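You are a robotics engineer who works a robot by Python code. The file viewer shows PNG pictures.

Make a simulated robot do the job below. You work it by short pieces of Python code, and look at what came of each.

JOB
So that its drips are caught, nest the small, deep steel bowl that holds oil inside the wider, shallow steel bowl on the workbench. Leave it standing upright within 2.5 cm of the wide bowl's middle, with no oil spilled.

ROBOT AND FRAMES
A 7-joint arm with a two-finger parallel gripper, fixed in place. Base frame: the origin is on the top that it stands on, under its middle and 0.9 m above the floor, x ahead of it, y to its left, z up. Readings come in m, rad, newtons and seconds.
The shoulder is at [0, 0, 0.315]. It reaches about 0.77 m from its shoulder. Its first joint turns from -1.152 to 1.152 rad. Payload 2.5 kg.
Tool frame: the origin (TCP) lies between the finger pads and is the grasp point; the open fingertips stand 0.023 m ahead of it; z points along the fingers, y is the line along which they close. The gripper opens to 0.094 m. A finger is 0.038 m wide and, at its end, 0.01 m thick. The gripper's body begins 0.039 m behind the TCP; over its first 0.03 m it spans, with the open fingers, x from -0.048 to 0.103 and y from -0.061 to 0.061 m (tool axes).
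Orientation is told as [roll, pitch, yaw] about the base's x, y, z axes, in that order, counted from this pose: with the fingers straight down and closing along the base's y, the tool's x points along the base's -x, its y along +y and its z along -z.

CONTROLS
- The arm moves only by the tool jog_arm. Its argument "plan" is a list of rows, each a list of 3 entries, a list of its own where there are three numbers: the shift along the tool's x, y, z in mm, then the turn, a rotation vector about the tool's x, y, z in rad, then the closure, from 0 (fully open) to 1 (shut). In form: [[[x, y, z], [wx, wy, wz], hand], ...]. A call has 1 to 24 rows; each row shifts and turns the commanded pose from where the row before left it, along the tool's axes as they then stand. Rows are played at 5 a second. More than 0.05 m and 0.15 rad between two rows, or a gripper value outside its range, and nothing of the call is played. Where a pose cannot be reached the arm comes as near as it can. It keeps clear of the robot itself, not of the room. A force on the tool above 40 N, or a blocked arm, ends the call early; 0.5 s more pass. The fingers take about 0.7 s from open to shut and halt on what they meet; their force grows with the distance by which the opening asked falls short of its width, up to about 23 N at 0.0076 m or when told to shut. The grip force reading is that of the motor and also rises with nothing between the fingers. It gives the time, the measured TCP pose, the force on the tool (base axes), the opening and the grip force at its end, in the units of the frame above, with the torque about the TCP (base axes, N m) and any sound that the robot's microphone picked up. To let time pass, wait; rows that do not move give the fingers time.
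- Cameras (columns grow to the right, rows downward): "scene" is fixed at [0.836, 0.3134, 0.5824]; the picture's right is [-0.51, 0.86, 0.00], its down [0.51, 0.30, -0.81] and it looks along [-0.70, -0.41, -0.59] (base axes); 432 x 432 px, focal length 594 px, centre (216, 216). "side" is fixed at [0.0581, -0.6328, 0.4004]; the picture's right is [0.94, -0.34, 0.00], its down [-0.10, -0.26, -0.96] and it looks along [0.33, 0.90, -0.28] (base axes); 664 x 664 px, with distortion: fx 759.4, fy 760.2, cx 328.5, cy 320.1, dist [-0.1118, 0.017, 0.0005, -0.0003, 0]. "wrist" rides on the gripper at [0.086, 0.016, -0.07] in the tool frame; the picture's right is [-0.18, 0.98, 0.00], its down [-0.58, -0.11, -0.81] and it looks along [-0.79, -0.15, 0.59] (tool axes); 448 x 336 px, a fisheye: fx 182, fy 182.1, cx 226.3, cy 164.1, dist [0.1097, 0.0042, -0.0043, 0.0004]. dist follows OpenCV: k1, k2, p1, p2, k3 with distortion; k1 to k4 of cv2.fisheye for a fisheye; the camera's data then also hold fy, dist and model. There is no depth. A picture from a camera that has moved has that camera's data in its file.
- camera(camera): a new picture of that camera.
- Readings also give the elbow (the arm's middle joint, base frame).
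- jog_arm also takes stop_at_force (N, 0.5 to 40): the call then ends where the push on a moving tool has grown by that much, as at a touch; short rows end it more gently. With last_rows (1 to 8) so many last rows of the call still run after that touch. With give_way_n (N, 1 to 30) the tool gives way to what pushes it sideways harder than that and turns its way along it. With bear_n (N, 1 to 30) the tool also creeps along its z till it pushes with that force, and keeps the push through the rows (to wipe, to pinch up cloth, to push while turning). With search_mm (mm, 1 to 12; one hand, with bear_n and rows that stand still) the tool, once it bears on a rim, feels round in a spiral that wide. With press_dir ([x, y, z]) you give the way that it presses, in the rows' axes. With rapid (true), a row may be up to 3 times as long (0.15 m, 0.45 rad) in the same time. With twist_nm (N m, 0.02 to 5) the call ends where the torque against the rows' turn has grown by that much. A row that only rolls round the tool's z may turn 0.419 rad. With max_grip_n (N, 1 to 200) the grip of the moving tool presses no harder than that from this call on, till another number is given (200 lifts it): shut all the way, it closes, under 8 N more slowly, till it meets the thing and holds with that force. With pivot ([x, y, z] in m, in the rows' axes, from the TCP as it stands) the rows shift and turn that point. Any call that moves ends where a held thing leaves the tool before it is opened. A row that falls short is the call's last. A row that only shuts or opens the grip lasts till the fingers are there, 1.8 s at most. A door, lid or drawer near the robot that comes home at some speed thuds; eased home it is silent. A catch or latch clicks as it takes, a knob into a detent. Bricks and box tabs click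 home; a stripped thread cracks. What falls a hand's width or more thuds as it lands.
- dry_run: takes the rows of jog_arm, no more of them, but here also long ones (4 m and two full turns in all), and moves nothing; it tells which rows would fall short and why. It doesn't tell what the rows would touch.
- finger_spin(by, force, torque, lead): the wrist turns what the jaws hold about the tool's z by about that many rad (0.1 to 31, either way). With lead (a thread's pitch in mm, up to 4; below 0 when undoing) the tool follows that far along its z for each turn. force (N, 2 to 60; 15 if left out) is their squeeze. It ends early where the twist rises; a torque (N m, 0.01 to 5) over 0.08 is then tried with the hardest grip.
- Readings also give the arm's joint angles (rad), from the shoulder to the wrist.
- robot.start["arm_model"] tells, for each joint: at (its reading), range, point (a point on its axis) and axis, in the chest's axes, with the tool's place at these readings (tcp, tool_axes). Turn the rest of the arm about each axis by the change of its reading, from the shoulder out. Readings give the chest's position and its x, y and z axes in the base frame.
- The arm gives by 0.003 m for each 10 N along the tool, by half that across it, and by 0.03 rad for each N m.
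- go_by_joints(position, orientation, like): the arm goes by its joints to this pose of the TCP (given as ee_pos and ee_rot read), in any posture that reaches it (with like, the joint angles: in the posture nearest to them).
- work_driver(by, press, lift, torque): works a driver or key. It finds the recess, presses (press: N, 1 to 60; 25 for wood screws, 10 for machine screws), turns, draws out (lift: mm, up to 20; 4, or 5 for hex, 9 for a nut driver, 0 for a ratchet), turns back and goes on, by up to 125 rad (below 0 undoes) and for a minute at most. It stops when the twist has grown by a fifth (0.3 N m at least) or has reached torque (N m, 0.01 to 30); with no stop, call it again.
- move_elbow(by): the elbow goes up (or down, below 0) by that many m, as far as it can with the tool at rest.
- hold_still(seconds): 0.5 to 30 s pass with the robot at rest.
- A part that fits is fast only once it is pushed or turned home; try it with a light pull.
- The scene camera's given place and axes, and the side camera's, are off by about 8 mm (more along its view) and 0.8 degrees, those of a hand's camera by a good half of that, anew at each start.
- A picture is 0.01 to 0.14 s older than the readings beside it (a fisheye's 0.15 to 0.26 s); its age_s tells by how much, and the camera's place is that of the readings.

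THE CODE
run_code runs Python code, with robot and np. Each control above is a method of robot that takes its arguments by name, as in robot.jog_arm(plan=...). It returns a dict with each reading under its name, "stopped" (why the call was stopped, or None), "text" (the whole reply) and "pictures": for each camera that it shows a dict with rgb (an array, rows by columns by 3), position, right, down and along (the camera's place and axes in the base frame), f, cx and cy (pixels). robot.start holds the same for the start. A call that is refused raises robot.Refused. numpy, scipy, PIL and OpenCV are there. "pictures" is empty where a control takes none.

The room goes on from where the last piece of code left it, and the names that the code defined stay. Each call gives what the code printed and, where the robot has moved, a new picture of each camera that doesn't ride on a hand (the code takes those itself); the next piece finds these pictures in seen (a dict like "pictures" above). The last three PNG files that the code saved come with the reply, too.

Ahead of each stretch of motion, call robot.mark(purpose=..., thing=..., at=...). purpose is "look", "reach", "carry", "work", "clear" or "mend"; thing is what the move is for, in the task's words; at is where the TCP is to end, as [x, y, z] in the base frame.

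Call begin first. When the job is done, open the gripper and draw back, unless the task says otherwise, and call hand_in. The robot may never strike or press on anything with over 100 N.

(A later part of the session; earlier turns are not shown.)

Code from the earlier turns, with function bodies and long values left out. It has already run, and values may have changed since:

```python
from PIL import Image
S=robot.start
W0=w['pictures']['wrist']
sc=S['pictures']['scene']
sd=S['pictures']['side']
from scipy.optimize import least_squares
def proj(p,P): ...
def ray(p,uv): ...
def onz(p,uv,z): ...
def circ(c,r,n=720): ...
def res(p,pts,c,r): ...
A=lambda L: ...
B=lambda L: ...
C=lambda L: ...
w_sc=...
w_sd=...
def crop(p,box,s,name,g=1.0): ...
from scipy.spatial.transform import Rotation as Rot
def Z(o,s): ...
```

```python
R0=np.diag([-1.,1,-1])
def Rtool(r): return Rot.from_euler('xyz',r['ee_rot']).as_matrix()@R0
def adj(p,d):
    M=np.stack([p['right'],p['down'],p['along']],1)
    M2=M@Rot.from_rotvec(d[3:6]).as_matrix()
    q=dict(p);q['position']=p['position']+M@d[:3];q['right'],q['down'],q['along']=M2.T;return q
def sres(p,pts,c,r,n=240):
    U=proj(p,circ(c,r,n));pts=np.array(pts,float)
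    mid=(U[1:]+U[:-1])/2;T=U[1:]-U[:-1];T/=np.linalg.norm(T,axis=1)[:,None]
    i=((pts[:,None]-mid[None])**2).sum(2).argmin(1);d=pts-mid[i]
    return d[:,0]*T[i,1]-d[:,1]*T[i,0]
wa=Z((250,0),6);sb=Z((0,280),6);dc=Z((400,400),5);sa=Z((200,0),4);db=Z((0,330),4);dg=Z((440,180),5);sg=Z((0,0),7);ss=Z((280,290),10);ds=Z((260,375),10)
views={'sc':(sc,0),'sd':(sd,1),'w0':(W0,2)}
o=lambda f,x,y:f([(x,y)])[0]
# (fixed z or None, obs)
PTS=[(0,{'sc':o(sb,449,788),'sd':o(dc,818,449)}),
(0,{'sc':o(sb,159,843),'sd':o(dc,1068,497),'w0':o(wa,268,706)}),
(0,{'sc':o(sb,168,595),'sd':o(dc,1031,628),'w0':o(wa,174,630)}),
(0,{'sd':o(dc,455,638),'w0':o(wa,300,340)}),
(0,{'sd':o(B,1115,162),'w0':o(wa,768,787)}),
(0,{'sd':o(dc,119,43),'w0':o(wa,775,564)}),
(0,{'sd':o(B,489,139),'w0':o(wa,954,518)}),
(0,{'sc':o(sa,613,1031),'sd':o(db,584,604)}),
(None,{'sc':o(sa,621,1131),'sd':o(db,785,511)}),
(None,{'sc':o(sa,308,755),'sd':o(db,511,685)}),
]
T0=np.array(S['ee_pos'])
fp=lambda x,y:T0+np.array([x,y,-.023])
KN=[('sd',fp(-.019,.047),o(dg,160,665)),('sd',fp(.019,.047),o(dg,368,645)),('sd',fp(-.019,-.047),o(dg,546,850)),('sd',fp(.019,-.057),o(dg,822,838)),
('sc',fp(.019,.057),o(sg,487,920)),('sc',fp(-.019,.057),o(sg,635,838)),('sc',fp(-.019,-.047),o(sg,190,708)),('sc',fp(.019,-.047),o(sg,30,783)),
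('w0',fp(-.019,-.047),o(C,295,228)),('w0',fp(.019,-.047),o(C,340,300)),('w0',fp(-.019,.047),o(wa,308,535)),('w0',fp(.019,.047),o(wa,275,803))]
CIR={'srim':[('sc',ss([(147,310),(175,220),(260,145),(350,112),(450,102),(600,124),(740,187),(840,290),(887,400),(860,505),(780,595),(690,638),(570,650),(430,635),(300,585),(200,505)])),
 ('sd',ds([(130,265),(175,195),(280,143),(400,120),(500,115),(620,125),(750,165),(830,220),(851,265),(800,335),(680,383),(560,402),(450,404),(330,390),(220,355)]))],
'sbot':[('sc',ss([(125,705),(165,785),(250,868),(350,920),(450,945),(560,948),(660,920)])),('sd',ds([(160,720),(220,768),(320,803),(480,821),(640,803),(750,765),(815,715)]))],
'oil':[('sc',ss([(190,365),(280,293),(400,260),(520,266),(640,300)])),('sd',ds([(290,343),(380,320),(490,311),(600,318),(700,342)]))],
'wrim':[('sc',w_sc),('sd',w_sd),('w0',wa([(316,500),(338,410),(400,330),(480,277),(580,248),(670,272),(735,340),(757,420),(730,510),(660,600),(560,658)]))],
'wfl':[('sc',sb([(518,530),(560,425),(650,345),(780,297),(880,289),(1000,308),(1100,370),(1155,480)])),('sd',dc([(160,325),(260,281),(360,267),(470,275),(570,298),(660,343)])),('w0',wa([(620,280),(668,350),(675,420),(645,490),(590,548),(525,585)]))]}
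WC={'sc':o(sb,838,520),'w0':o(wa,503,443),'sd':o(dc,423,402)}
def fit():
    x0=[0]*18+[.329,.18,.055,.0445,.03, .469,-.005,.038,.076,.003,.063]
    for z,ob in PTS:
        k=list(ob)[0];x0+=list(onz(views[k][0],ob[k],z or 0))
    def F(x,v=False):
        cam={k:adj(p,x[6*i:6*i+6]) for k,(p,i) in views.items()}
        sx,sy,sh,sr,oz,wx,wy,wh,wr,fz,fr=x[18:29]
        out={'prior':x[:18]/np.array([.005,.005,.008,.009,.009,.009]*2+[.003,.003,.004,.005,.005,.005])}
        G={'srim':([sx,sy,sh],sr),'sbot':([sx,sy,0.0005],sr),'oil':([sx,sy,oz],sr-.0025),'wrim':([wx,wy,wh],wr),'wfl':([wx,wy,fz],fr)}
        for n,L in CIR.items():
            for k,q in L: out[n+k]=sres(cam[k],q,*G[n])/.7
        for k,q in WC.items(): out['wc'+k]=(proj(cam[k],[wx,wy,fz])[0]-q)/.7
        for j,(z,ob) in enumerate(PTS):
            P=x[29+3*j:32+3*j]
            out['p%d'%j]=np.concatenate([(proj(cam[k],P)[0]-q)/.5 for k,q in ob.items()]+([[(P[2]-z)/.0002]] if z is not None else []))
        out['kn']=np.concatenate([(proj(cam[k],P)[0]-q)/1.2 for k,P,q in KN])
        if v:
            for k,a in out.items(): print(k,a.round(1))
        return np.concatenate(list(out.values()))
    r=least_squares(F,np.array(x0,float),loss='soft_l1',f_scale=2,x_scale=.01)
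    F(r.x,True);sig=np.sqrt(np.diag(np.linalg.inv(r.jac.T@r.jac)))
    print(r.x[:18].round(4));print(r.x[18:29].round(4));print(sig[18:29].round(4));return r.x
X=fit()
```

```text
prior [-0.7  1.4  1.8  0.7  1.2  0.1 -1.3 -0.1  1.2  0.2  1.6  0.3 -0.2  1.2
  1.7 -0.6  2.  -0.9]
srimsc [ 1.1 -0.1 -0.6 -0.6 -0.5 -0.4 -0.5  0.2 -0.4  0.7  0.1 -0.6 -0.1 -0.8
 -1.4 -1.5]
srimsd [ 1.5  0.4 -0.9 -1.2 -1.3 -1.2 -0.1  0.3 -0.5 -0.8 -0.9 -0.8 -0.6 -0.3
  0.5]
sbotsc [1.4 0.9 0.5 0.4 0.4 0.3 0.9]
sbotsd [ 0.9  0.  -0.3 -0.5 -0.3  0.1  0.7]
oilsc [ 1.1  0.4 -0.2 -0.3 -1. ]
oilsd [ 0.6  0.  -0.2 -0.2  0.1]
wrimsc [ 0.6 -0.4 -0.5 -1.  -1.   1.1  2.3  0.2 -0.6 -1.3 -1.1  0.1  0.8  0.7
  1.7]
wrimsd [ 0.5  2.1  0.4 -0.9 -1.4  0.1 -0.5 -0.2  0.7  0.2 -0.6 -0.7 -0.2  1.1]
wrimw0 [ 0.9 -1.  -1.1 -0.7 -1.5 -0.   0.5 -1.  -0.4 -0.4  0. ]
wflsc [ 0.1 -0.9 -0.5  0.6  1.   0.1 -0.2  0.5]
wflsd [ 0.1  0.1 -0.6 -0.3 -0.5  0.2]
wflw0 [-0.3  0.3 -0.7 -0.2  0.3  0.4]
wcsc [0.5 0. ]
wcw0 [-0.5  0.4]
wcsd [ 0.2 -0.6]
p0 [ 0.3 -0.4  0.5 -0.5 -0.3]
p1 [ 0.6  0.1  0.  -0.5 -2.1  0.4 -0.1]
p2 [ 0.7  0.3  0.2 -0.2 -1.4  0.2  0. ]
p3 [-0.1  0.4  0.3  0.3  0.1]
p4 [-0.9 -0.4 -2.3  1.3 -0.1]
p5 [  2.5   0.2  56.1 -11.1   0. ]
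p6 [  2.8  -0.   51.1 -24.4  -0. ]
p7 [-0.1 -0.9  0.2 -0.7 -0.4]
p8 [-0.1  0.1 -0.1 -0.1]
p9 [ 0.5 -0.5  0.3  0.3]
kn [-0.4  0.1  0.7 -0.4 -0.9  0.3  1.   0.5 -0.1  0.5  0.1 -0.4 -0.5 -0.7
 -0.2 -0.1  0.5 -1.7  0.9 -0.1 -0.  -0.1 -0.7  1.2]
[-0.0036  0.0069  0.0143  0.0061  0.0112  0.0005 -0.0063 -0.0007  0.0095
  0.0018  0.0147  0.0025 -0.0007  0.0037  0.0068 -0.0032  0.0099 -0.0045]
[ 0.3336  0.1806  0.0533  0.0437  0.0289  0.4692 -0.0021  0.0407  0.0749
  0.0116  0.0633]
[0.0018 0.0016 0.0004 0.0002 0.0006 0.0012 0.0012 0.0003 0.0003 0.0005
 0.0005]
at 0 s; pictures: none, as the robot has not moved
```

```python
PTS=[p for i,p in enumerate(PTS) if i not in (5,6)]
PTS.append((0,{'sd':o(dc,119,43),'w0':o(wa,954,518)}))
X=fit()
```

```text
prior [-0.6  1.   2.2  0.6  1.1 -0.4 -0.5 -0.3  0.9  0.   0.8  0.1  0.1  1.3
  1.7  0.5  0.6 -0.4]
srimsc [ 1.  -0.1 -0.5 -0.6 -0.4 -0.3 -0.5  0.3 -0.3  0.9  0.2 -0.5 -0.1 -0.8
 -1.5 -1.7]
srimsd [ 1.2  0.3 -0.9 -1.2 -1.3 -1.1  0.   0.5 -0.2 -0.7 -0.7 -0.7 -0.5 -0.2
  0.5]
sbotsc [1.4 0.8 0.3 0.2 0.2 0.2 0.8]
sbotsd [ 0.7 -0.1 -0.3 -0.5 -0.2  0.1  0.8]
oilsc [ 1.1  0.4 -0.2 -0.3 -1. ]
oilsd [ 0.5 -0.  -0.2 -0.2  0.2]
wrimsc [ 0.5 -0.4 -0.6 -1.1 -1.2  0.9  2.  -0.1 -0.7 -1.3 -1.1  0.1  0.7  0.6
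  1.6]
wrimsd [-0.3  1.7  0.3 -0.9 -1.3  0.2 -0.4 -0.2  0.6  0.1 -0.6 -0.8 -0.5  0.6]
wrimw0 [ 0.6 -0.8 -0.5  0.2 -0.4  1.1  1.3 -0.6 -0.2 -0.5 -0.3]
wflsc [ 0.1 -0.8 -0.5  0.6  0.9 -0.2 -0.5  0.2]
wflsd [-0.3  0.  -0.5 -0.1 -0.3  0.4]
wflw0 [ 0.6  0.8 -0.4 -0.1  0.2  0.2]
wcsc [0.3 0.1]
wcw0 [-0.1 -0.3]
wcsd [ 0.6 -0.7]
p0 [ 0.4 -0.4  0.5 -0.4 -0.2]
p1 [ 0.5  0.   0.1 -0.1 -0.7  0.4 -0. ]
p2 [ 0.5  0.2  0.1  0.2 -0.5  0.5  0.1]
p3 [0.  0.2 0.3 0.  0.1]
p4 [ 0.1  0.   0.2 -0.2  0. ]
p5 [-0.2 -1.   0.2 -0.9 -0.4]
p6 [-0.1  0.1 -0.1 -0.1]
p7 [ 0.5 -0.6  0.3  0.3]
p8 [-0.1 -0.1 -0.2  0.1 -0. ]
kn [-0.3  0.   0.9 -0.5 -1.7  0.4  0.2  0.7  0.1  0.8  0.4 -0.2 -0.3 -0.8
 -0.1 -0.2  0.5 -0.9  1.   0.5 -0.6 -0.  -0.8  1.5]
[-0.0032  0.0048  0.0174  0.0053  0.0099 -0.0038 -0.0027 -0.0015  0.0073
  0.      0.0076  0.0011  0.0003  0.004   0.0067  0.0025  0.0028 -0.0018]
[ 0.3303  0.1787  0.0532  0.0437  0.0287  0.4672 -0.003   0.0407  0.0746
  0.0117  0.0631]
[0.0016 0.0015 0.0004 0.0002 0.0005 0.0011 0.0011 0.0003 0.0003 0.0005
 0.0005]
at 0 s; pictures: none, as the robot has not moved
```

```python
def rows_for(cur,Ps,yaws,hand):
    p=np.array(cur['ee_pos'],float);R=Rtool(cur);out=[]
    hs=np.broadcast_to(hand,len(Ps));ys=np.broadcast_to(yaws,len(Ps))
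    for P,y,h in zip(Ps,ys,hs):
        R2=Rot.from_euler('z',y).as_matrix()@R0
        out.append([(R.T@(np.array(P)-p)*1000).tolist(),Rot.from_matrix(R.T@R2).as_rotvec().tolist(),float(h)])
        p=np.array(P,float);R=R2
    return out
def ease(n):
    t=np.arange(1,n+1)/n;return t*t*(3-2*t)
def bez(Cp,s):
    from math import comb
    Cp=np.array(Cp,float);n=len(Cp)-1;t=np.linspace(0,1,1000)[:,None]
    Q=sum(comb(n,i)*t**i*(1-t)**(n-i)*Cp[i] for i in range(n+1))
    L=np.r_[0,np.cumsum(np.linalg.norm(np.diff(Q,axis=0),axis=1))];L/=L[-1]
    return np.stack([np.interp(s,L,Q[:,k]) for k in range(3)],1)
YAW=.26
goal=np.array([.3303,.1787,.096])
s=ease(16)
Ps=bez([T0,[.35,0,.24],goal+[0,0,.11],goal],s)
plan=rows_for(S,Ps,YAW*s,0)
print(max(np.linalg.norm(r[0]) for r in plan))
d=robot.dry_run(plan=plan+[[[0,0,53],[0,0,0],0]]);print(d['text'])
```

```text
41.66014383475036
every row is in reach
at 0 s; pictures: scene, side
```

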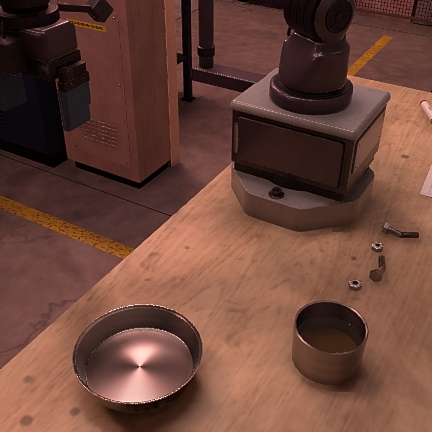

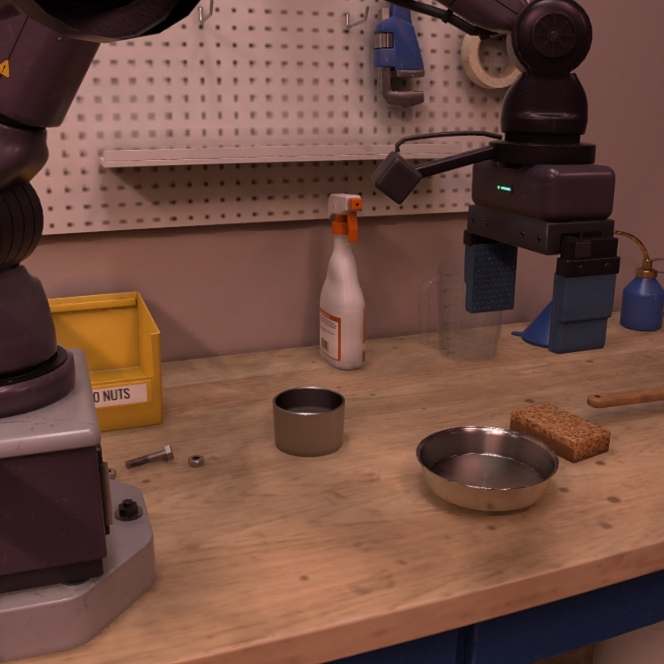

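```python
robot.mark(purpose='reach',thing='small, deep steel bowl that holds oil',at=goal.tolist())
r1=robot.jog_arm(plan=plan);print(r1['text'])
import time;time.sleep(.3)
W1=robot.camera(camera='wrist')['pictures']['wrist']
sc1=robot.camera(camera='scene')['pictures']['scene'];sd1=robot.camera(camera='side')['pictures']['side']
crop(W1,(80,0,380,220),5,'a.png',.7)
crop(sc1,(260,220,410,395),7,'b.png',.7)
crop(sd1,(230,290,390,465),7,'c.png',.7)
```

```text
time_s: 3.6
ee_pos: [0.33, 0.1797, 0.0934]
ee_rot: [-0.001, 0.0, 0.256]
ft_force: [-0.5, -0.5, 0.7]
torque: [-0.02, 0.02, -0.03]
width: 0.0939
grip_force: 0.0
joint angles: [-0.386, 0.726, 0.136, 1.963, -0.206, 0.466, 0.415]
elbow: [0.2013, 0.0874, 0.5205]
joints allow a turn about the tool's z of: [3.491, -4.189]
chest position: [-0.0014, 0.0005, 0.3146]
chest axes: [[1.0, 0.0, 0.0], [0.0, 1.0, 0.0], [0.0, 0.0, 1.0]]
at 4 s; pictures: scene, side, a.png, b.png, c.png
```

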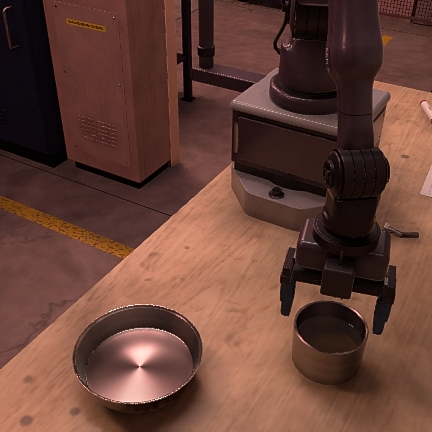

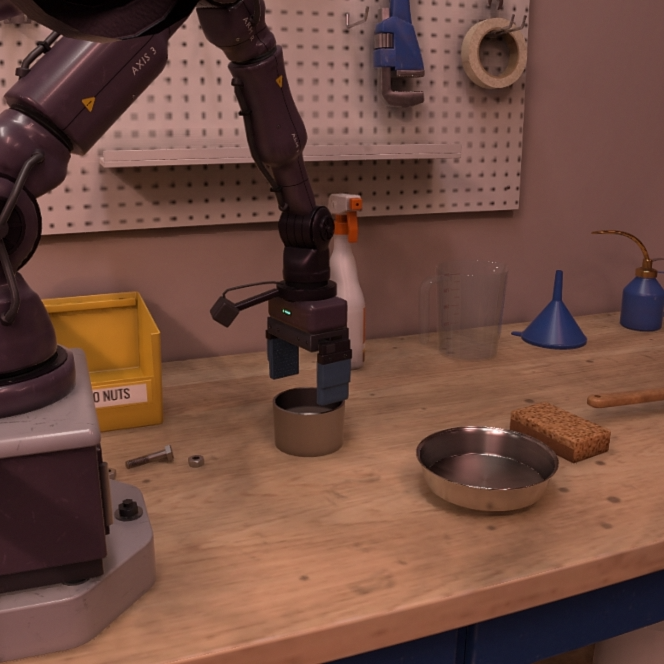

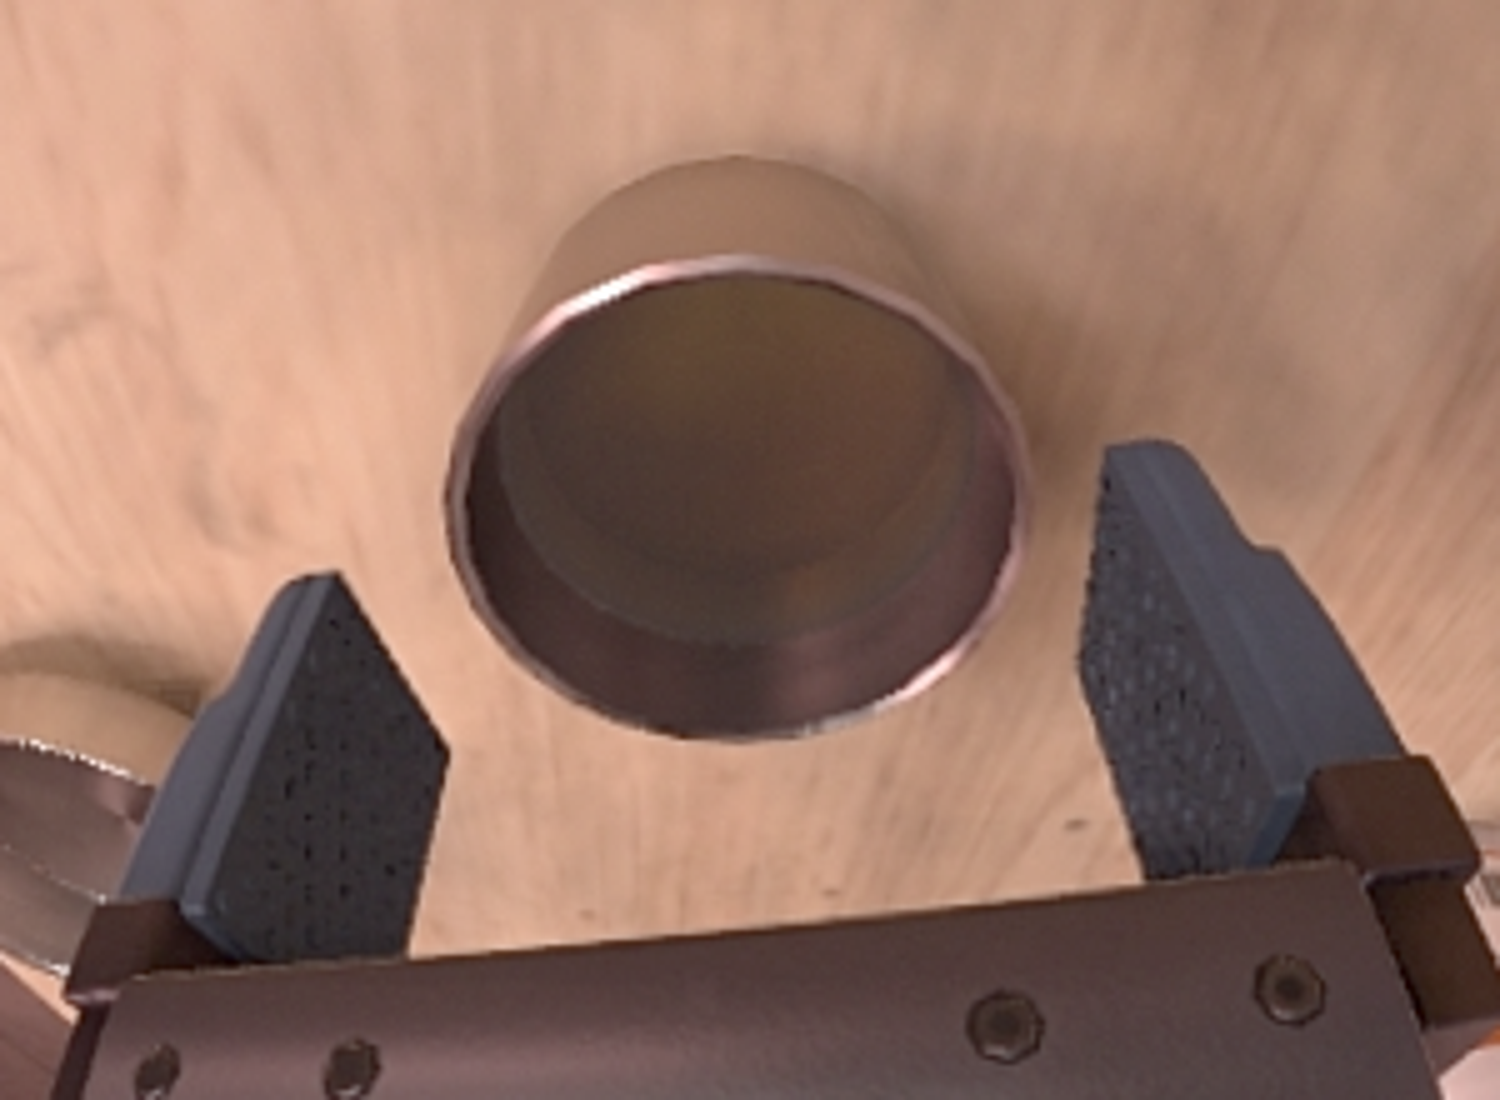

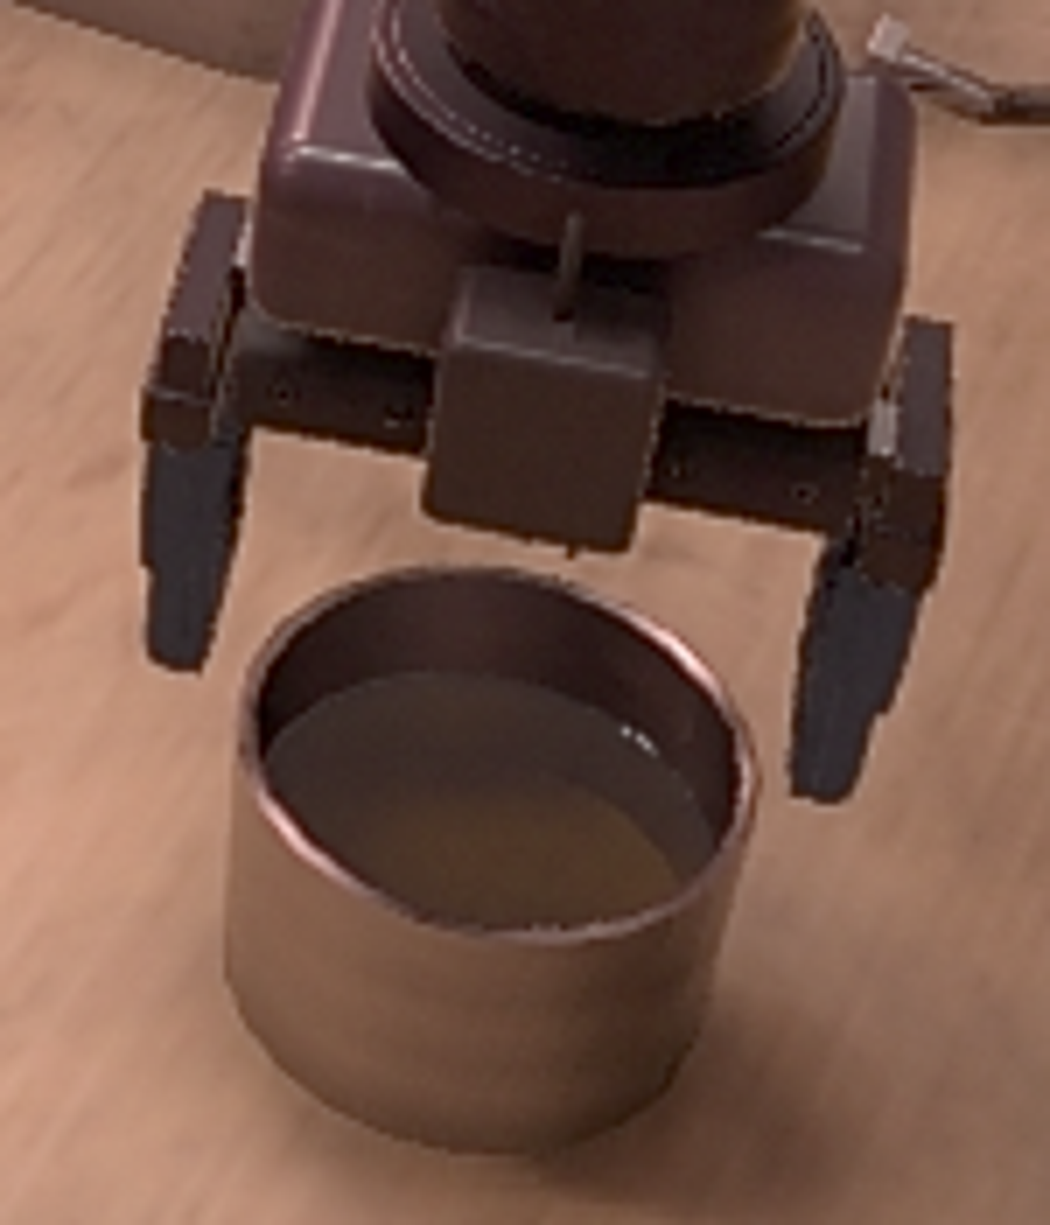

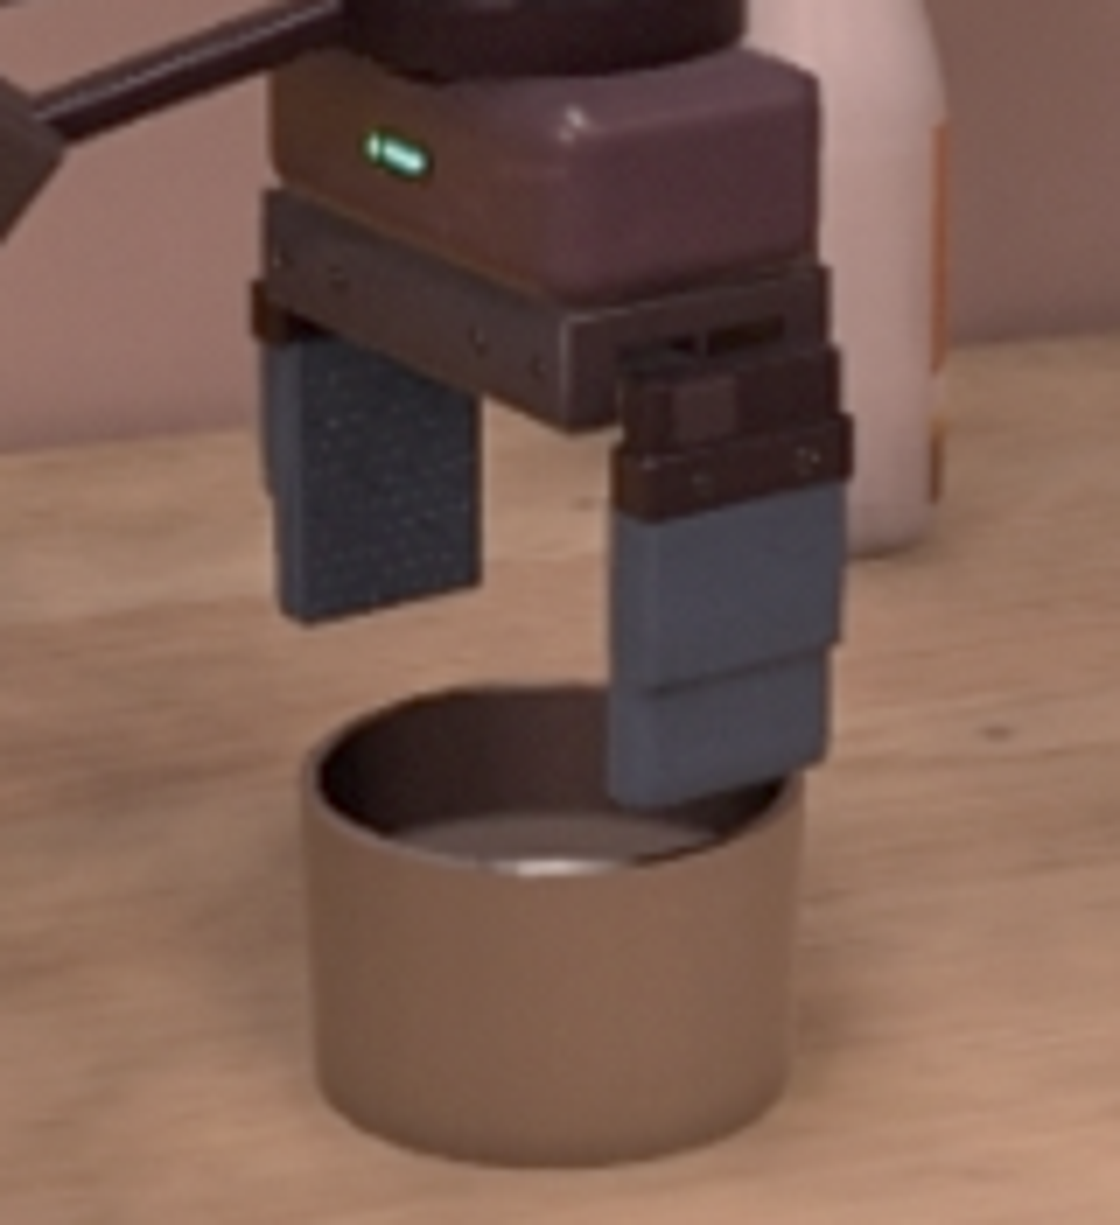

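```python
w1=Z((80,0),5);s1=Z((260,220),7);d1=Z((230,290),7)
views['w1']=(W1,2)
T1=np.array(r1['ee_pos']);Rz=Rot.from_euler('xyz',r1['ee_rot']).as_matrix()
f1=lambda x,y:T1+Rz@np.array([x,y,-.023])
KN+=[('w1',f1(-.019,-.047),o(w1,337,570)),('w1',f1(.019,-.047),o(w1,451,750)),('w1',f1(-.019,.047),o(w1,1105,444)),('w1',f1(.019,.047),o(w1,1078,668)),
('sc',f1(.019,-.047),o(s1,203,674)),('sc',f1(.019,.047),o(s1,789,795)),('sc',f1(.019,-.057),o(s1,144,661)),('sc',f1(.019,.057),o(s1,848,807)),
('sd',f1(-.019,.047),o(d1,305,625)),('sd',f1(.019,.047),o(d1,482,585)),('sd',f1(-.019,-.047),o(d1,608,795)),('sd',f1(.019,-.057),o(d1,827,762))]
CIR['srim'].append(('w1',w1([(445,500),(462,415),(510,345),(570,295),(650,263),(740,252),(830,265),(910,300),(980,358),(1022,425),(1033,505),(1012,590),(960,665),(880,718),(760,744),(650,733),(560,695),(490,635),(455,570)])))
CIR['sbot'].append(('w1',w1([(565,232),(620,186),(680,162),(740,155),(810,167),(865,197)])))
PTS[-1][1]['w1']=o(w1,828,892)
PTS.append((0,{'sd':o(B,489,139),'w1':o(w1,1075,824)}))
X=fit()
print('offset in hand axes',Rz.T@(np.r_[X[18:20],0]-T1))
```

```text
prior [-0.4  1.6  1.7  0.8  1.1 -0.1 -0.7 -0.   1.   0.3  1.1  0.1  0.   1.4
  1.7  0.8  0.5  1.1]
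srimsc [ 1.  -0.2 -0.7 -0.8 -0.6 -0.5 -0.6  0.2 -0.3  0.9  0.2 -0.5 -0.1 -0.7
 -1.4 -1.5]
srimsd [ 0.8 -0.2 -1.3 -1.6 -1.6 -1.4 -0.2  0.6  0.2 -0.3 -0.5 -0.6 -0.5 -0.2
  0.5]
srimw1 [ 0.3 -0.5 -0.7 -1.6 -1.4 -1.1 -0.7 -0.2 -0.2 -0.6  0.4  0.6 -0.5 -0.8
 -0.   0.2  0.3 -0.2 -0. ]
sbotsc [1.3 0.7 0.3 0.1 0.2 0.1 0.8]
sbotsd [ 0.3 -0.4 -0.6 -0.8 -0.3  0.1  1. ]
sbotw1 [2.3 1.8 1.7 1.7 2.  3.1]
oilsc [ 1.   0.4 -0.1 -0.2 -0.9]
oilsd [ 0.4 -0.1 -0.2 -0.1  0.3]
wrimsc [ 0.6 -0.4 -0.6 -1.1 -1.2  1.   2.2  0.  -0.7 -1.4 -1.2  0.1  0.7  0.7
  1.7]
wrimsd [-0.1  1.7  0.1 -1.1 -1.5  0.1 -0.3  0.   0.8  0.1 -0.7 -0.9 -0.4  0.7]
wrimw0 [ 0.3 -1.2 -0.8 -0.1 -0.5  1.   1.2 -0.7 -0.3 -0.5 -0.2]
wflsc [ 0.1 -0.9 -0.5  0.6  0.9 -0.  -0.4  0.3]
wflsd [-0.2 -0.  -0.6 -0.2 -0.3  0.4]
wflw0 [ 0.4  0.7 -0.5 -0.2  0.2  0.2]
wcsc [ 0.4 -0. ]
wcw0 [-0.  -0.1]
wcsd [ 0.6 -0.8]
p0 [ 0.5 -0.5  0.7 -0.5 -0.3]
p1 [ 0.6 -0.2  0.3 -0.1 -0.3  0.8 -0.1]
p2 [ 0.6 -0.1  0.2  0.2 -0.2  1.  -0. ]
p3 [-0.2  0.3  0.1  0.4  0.1]
p4 [ 0.3  0.1  0.5 -0.5  0. ]
p5 [-0.2 -1.3  0.2 -1.1 -0.5]
p6 [ 0.1 -0.1  0.   0. ]
p7 [ 0.1 -0.2  0.1  0.1]
p8 [-0.6 -0.5  0.1 -0.2 -0.7  1.3 -0.3]
p9 [-0.9 -1.2 -0.9  0.7 -0.4]
kn [-0.5  0.1  0.7 -0.3 -1.7  0.2  0.3  0.6 -0.4  0.4 -0.2 -0.4 -0.6 -0.7
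 -0.4 -0.2  0.3 -0.5  1.   0.8 -0.8 -0.6 -0.8  1.   2.  -1.   1.9 -0.
 -1.6 -0.6 -1.3  0.3  0.6  0.9 -0.5  0.1  0.6  1.1  0.   0.1 -0.4  0.4
  0.1  0.1 -0.7  0.1  0.1  0.3]
[-0.0019  0.0078  0.0137  0.0074  0.0099 -0.0006 -0.0035 -0.      0.0082
  0.0028  0.0097  0.0012  0.0001  0.0042  0.0069  0.0041  0.0027  0.0054]
[ 0.3327  0.1813  0.053   0.0438  0.0288  0.469  -0.0013  0.0406  0.0749
  0.0117  0.0632]
[0.0004 0.0004 0.0003 0.0002 0.0005 0.0005 0.0006 0.0003 0.0002 0.0005
 0.0004]
offset in hand axes [ 0.00299238  0.00099431 -0.09339905]
at 4 s; pictures: none, as the robot has not moved
```

```python
G=np.array([.3327,.1812,.043])
s=np.arange(1,11)/10
Ps=np.array([np.r_[T1[:2]+(G[:2]-T1[:2])*min(1,t*4),T1[2]+(G[2]-T1[2])*t] for t in s])
robot.mark(purpose='reach',thing='small, deep steel bowl that holds oil',at=G.tolist())
r2=robot.jog_arm(plan=rows_for(r1,Ps,.256,0),stop_at_force=4);print(r2['text'])
W2=robot.camera(camera='wrist')['pictures']['wrist']
sc2=robot.camera(camera='scene')['pictures']['scene'];sd2=robot.camera(camera='side')['pictures']['side']
crop(W2,(80,0,380,220),4,'a.png',.7)
crop(sc2,(260,220,410,395),6,'b.png',.7)
crop(sd2,(230,290,390,465),6,'c.png',.7)
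```

```text
time_s: 6.1
ee_pos: [0.3328, 0.1792, 0.0459]
ee_rot: [-0.001, 0.0, 0.257]
ft_force: [-0.1, -0.1, 0.8]
torque: [0.03, 0.0, 0.02]
width: 0.0939
grip_force: 0.1
joint angles: [-0.408, 0.869, 0.101, 1.918, -0.222, 0.367, 0.426]
elbow: [0.2248, 0.0996, 0.487]
joints allow a turn about the tool's z of: [3.665, -4.189]
chest position: [-0.0014, 0.0005, 0.3146]
chest axes: [[1.0, 0.0, 0.0], [0.0, 1.0, 0.0], [0.0, 0.0, 1.0]]
at 6 s; pictures: scene, side, a.png, b.png, c.png
```

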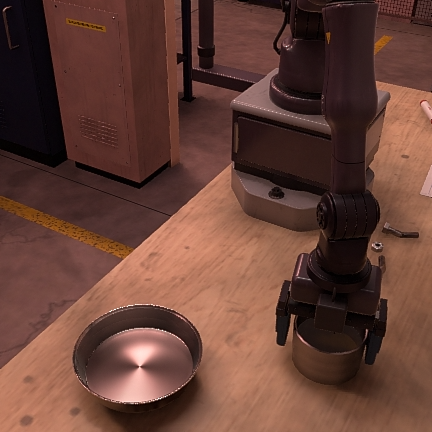

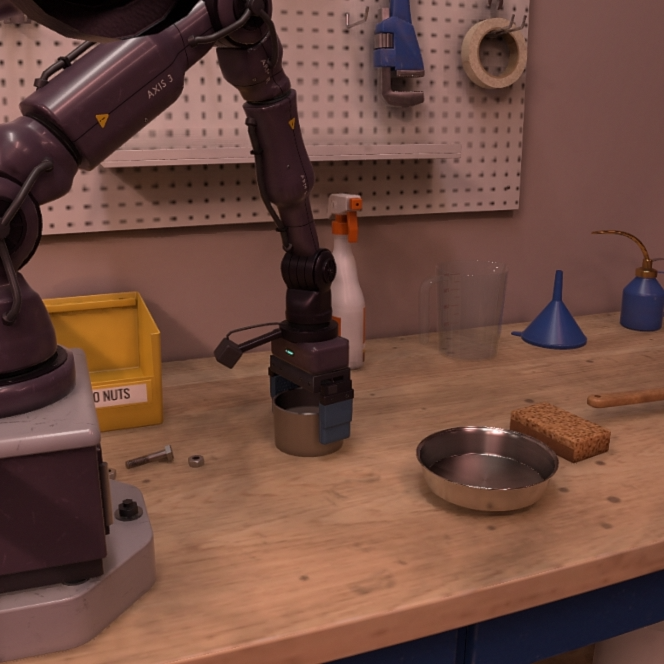

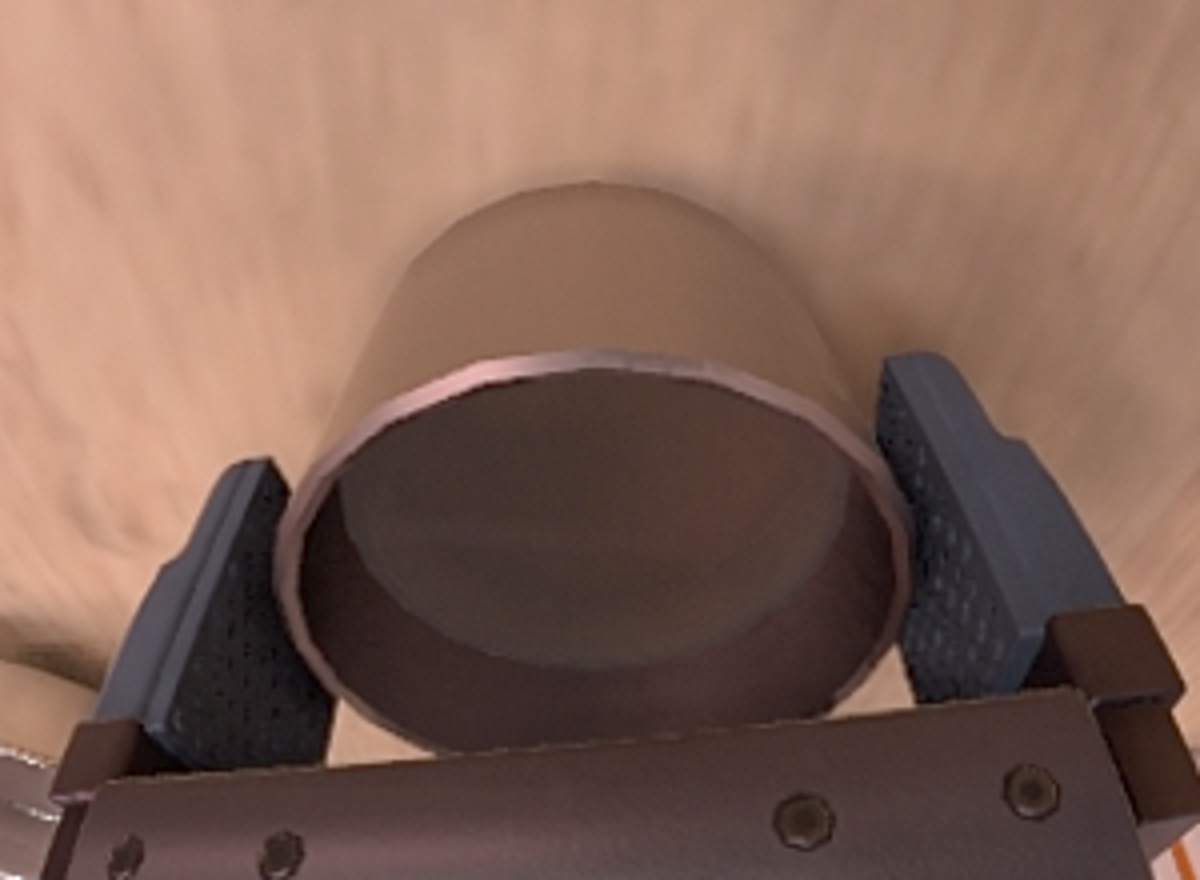

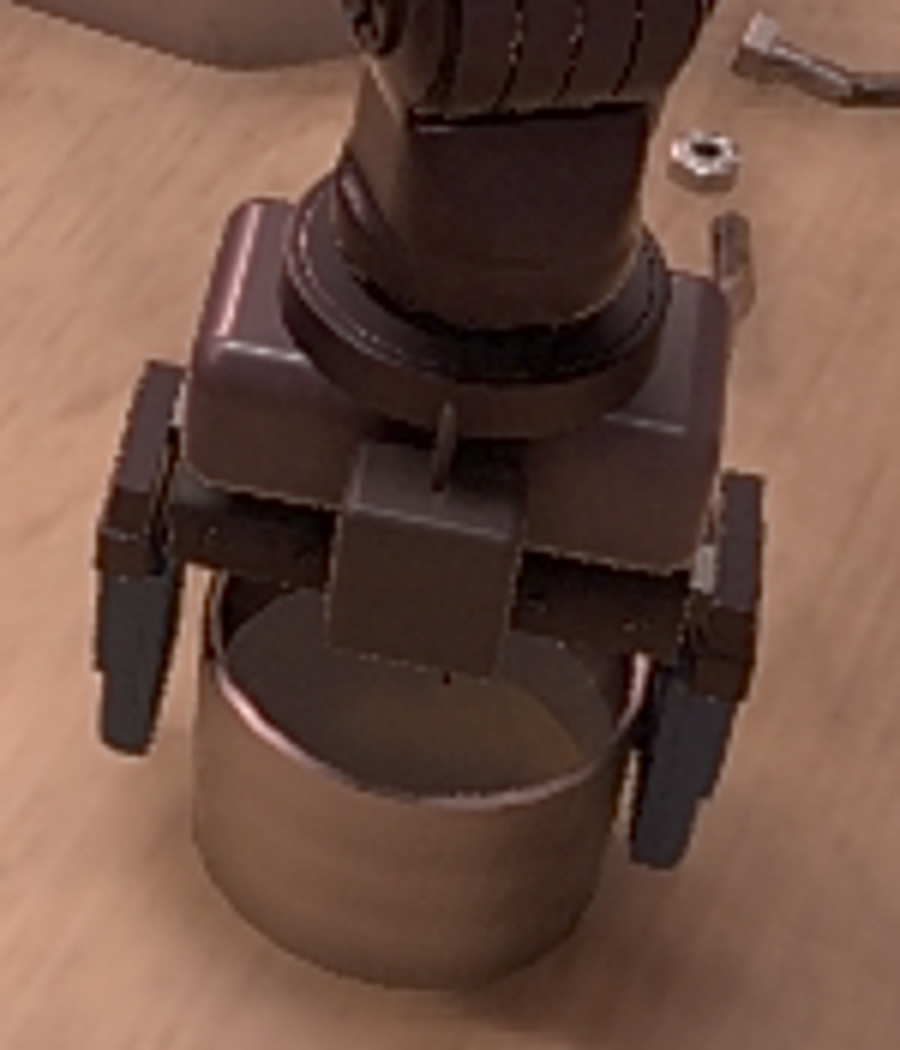

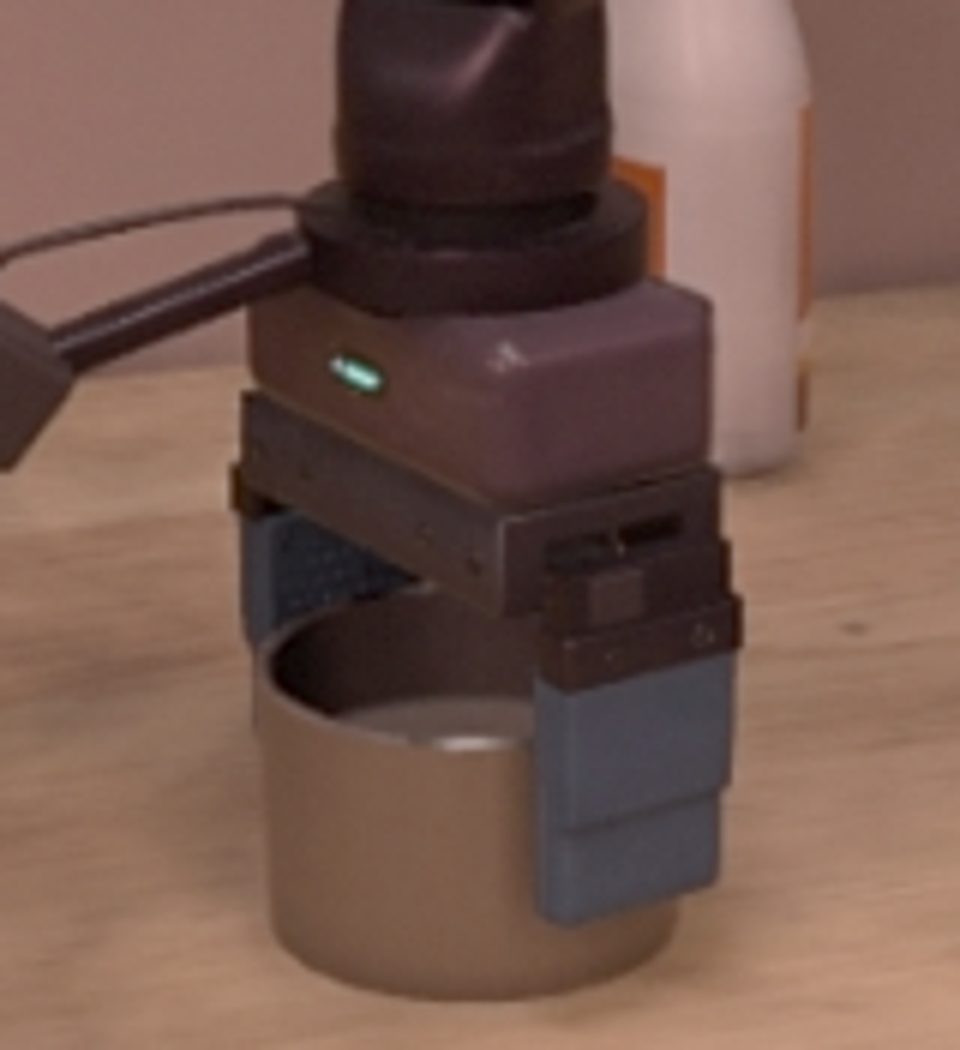

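```python
robot.mark(purpose='reach',thing='small, deep steel bowl that holds oil',at=[.3325,.1808,.044])
r3=robot.jog_arm(plan=[[[0,1.5,1],[0,0,0],.035],[[0,0,0],[0,0,0],.07],[[0,0,0],[0,0,0],.12],[[0,0,0],[0,0,0],1]]);print(r3['text'])
W3=robot.camera(camera='wrist')['pictures']['wrist']
crop(W3,(80,0,380,220),3,'a.png',.7)
```

```text
time_s: 7.3
ee_pos: [0.3324, 0.1803, 0.045]
ee_rot: [-0.001, -0.001, 0.261]
ft_force: [0.4, 0.0, 0.3]
mean force: [0.19, -0.31, 0.72]
torque: [-0.04, -0.01, 0.02]
width: 0.0872
grip_force: 23.3
joint angles: [-0.415, 0.873, 0.101, 1.913, -0.223, 0.368, 0.428]
elbow: [0.226, 0.0997, 0.4876]
joints allow a turn about the tool's z of: [3.665, -4.189]
chest position: [-0.0014, 0.0005, 0.3146]
chest axes: [[1.0, 0.0, 0.0], [0.0, 1.0, 0.0], [0.0, 0.0, 1.0]]
at 7 s; pictures: scene, side, a.png
```

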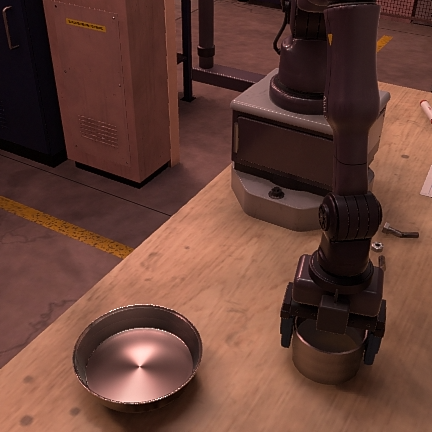

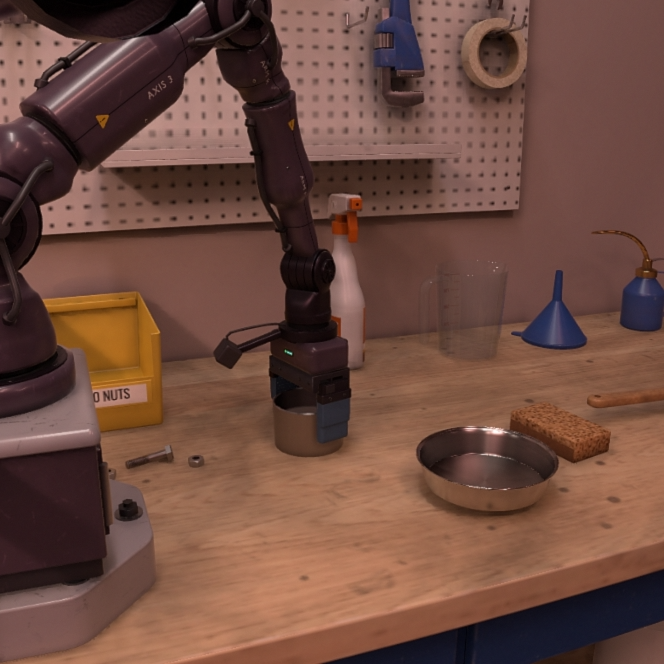

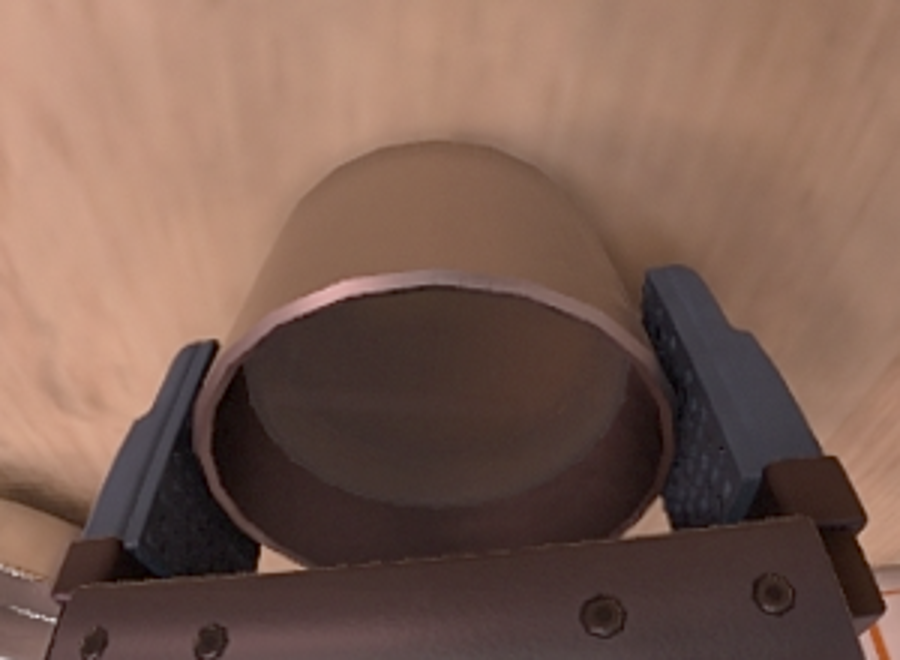

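```python
P0=np.array(r3['ee_pos']);goal=np.array([.469,-.0013,.100])
Ps=bez([P0,P0+[0,0,.10],goal+[0,0,.05],goal],ease(20))
dist=np.linalg.norm(Ps[:,:2]-goal[:2],axis=1)
assert (Ps[(dist<.14)&(dist>.015),2]-.045>.041+.02).all()
robot.mark(purpose='carry',thing='small, deep steel bowl that holds oil',at=goal.tolist())
r4=robot.jog_arm(plan=rows_for(r3,Ps,.261,1));print(r4['text'])
time.sleep(.25)
W4=robot.camera(camera='wrist')['pictures']['wrist']
crop(W4,(80,0,380,220),4,'a.png',.7)
```

```text
time_s: 11.7
ee_pos: [0.4692, -0.0008, 0.0983]
ee_rot: [-0.002, -0.001, 0.261]
ft_force: [0.1, -0.2, -2.2]
torque: [0.01, -0.03, 0.02]
width: 0.0872
grip_force: 22.8
joint angles: [0.115, 0.913, 0.166, 1.524, -0.204, 0.723, -0.122]
elbow: [0.2516, -0.0262, 0.477]
joints allow a turn about the tool's z of: [3.84, -3.491]
chest position: [-0.0014, 0.0005, 0.3146]
chest axes: [[1.0, 0.0, 0.0], [0.0, 1.0, 0.0], [0.0, 0.0, 1.0]]
at 12 s; pictures: scene, side, a.png
```

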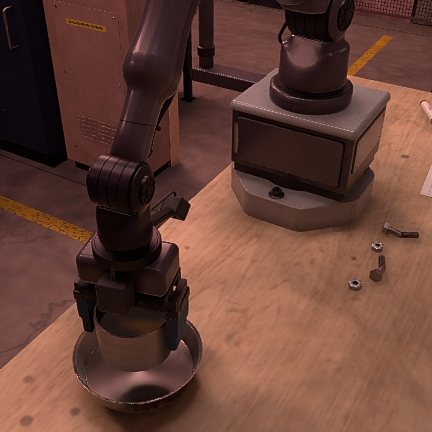

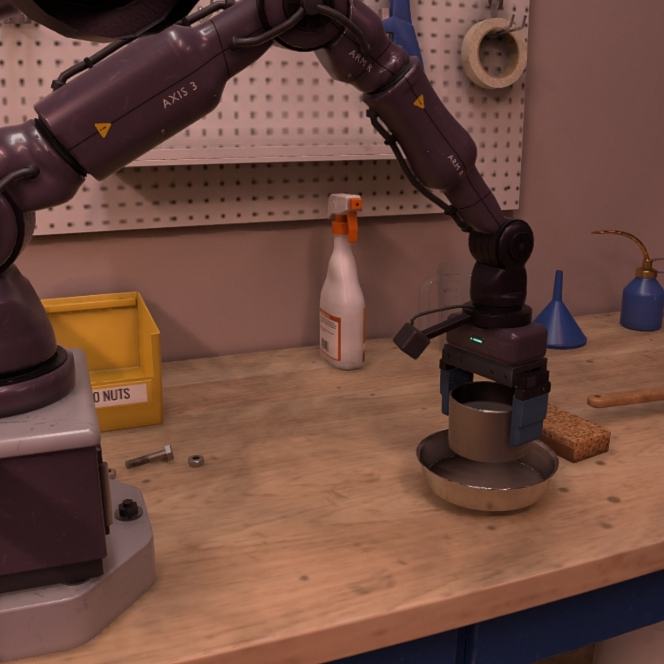

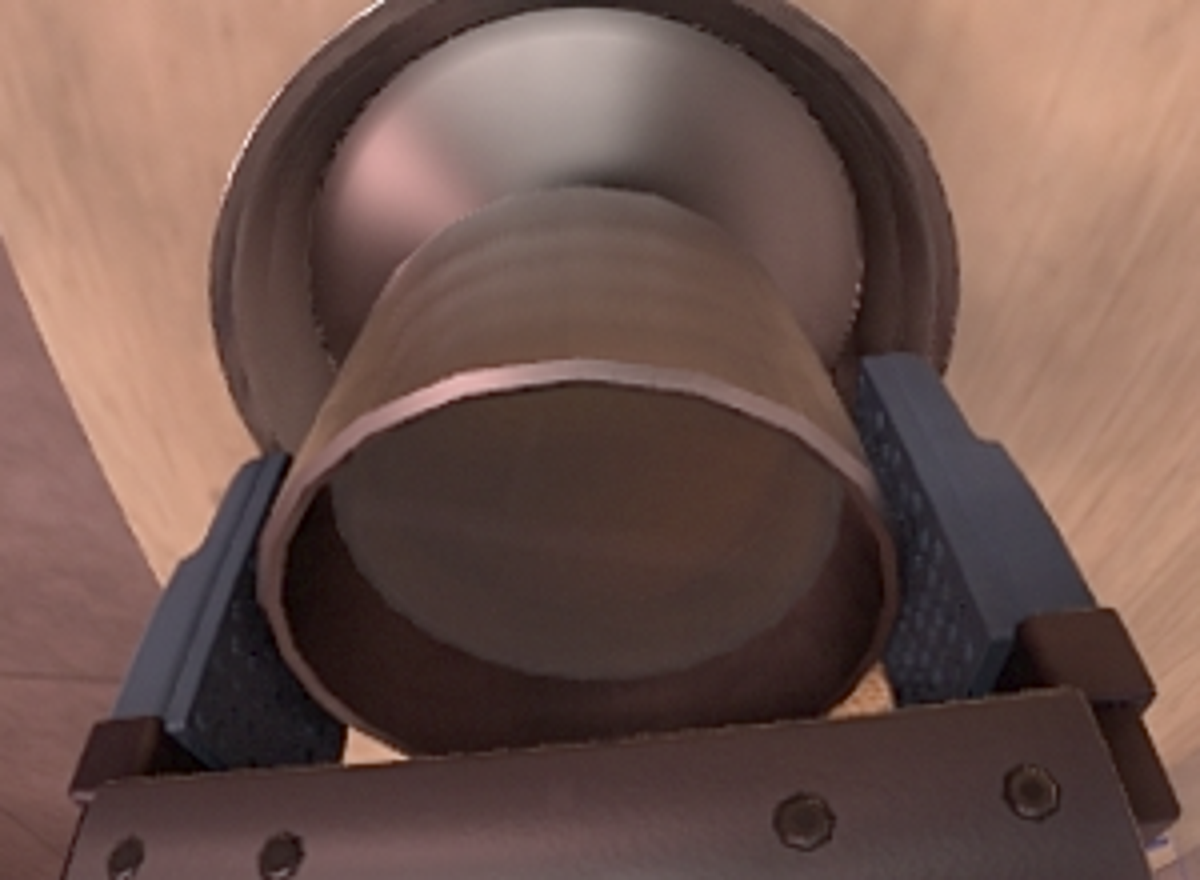

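```python
steps=[4,5,5,5,5,5,4,3,2,2]+[1.5]*8
robot.mark(purpose='carry',thing='small, deep steel bowl that holds oil',at=[.469,-.001,.0565])
r5=robot.jog_arm(plan=[[[0,0,d],[0,0,0],1] for d in steps],stop_at_force=2.5);print(r5['stopped']);print(r5['text'])
W5=robot.camera(camera='wrist')['pictures']['wrist']
sd5=robot.camera(camera='side')['pictures']['side']
crop(W5,(80,0,380,220),4,'a.png',.7)
crop(sd5,(400,350,580,530),5,'b.png',.7)
```

```text
stopped in row 12: the force on the tool changed by as much as was asked; the commanded pose now lies on the row's line, as far along as the tool got
time_s: 14.6
ee_pos: [0.4696, -0.0001, 0.0596]
ee_rot: [-0.002, -0.001, 0.261]
ft_force: [1.7, -0.4, -2.8]
torque: [0.01, -0.01, 0.0]
width: 0.0872
grip_force: 23.1
joint angles: [0.105, 1.009, 0.15, 1.494, -0.213, 0.656, -0.115]
elbow: [0.2665, -0.024, 0.454]
joints allow a turn about the tool's z of: [3.84, -3.491]
chest position: [-0.0014, 0.0005, 0.3146]
chest axes: [[1.0, 0.0, 0.0], [0.0, 1.0, 0.0], [0.0, 0.0, 1.0]]
stopped in row 12: the force on the tool changed by as much as was asked; the commanded pose now lies on the row's line, as far along as the tool got
at 15 s; pictures: scene, side, a.png, b.png
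```

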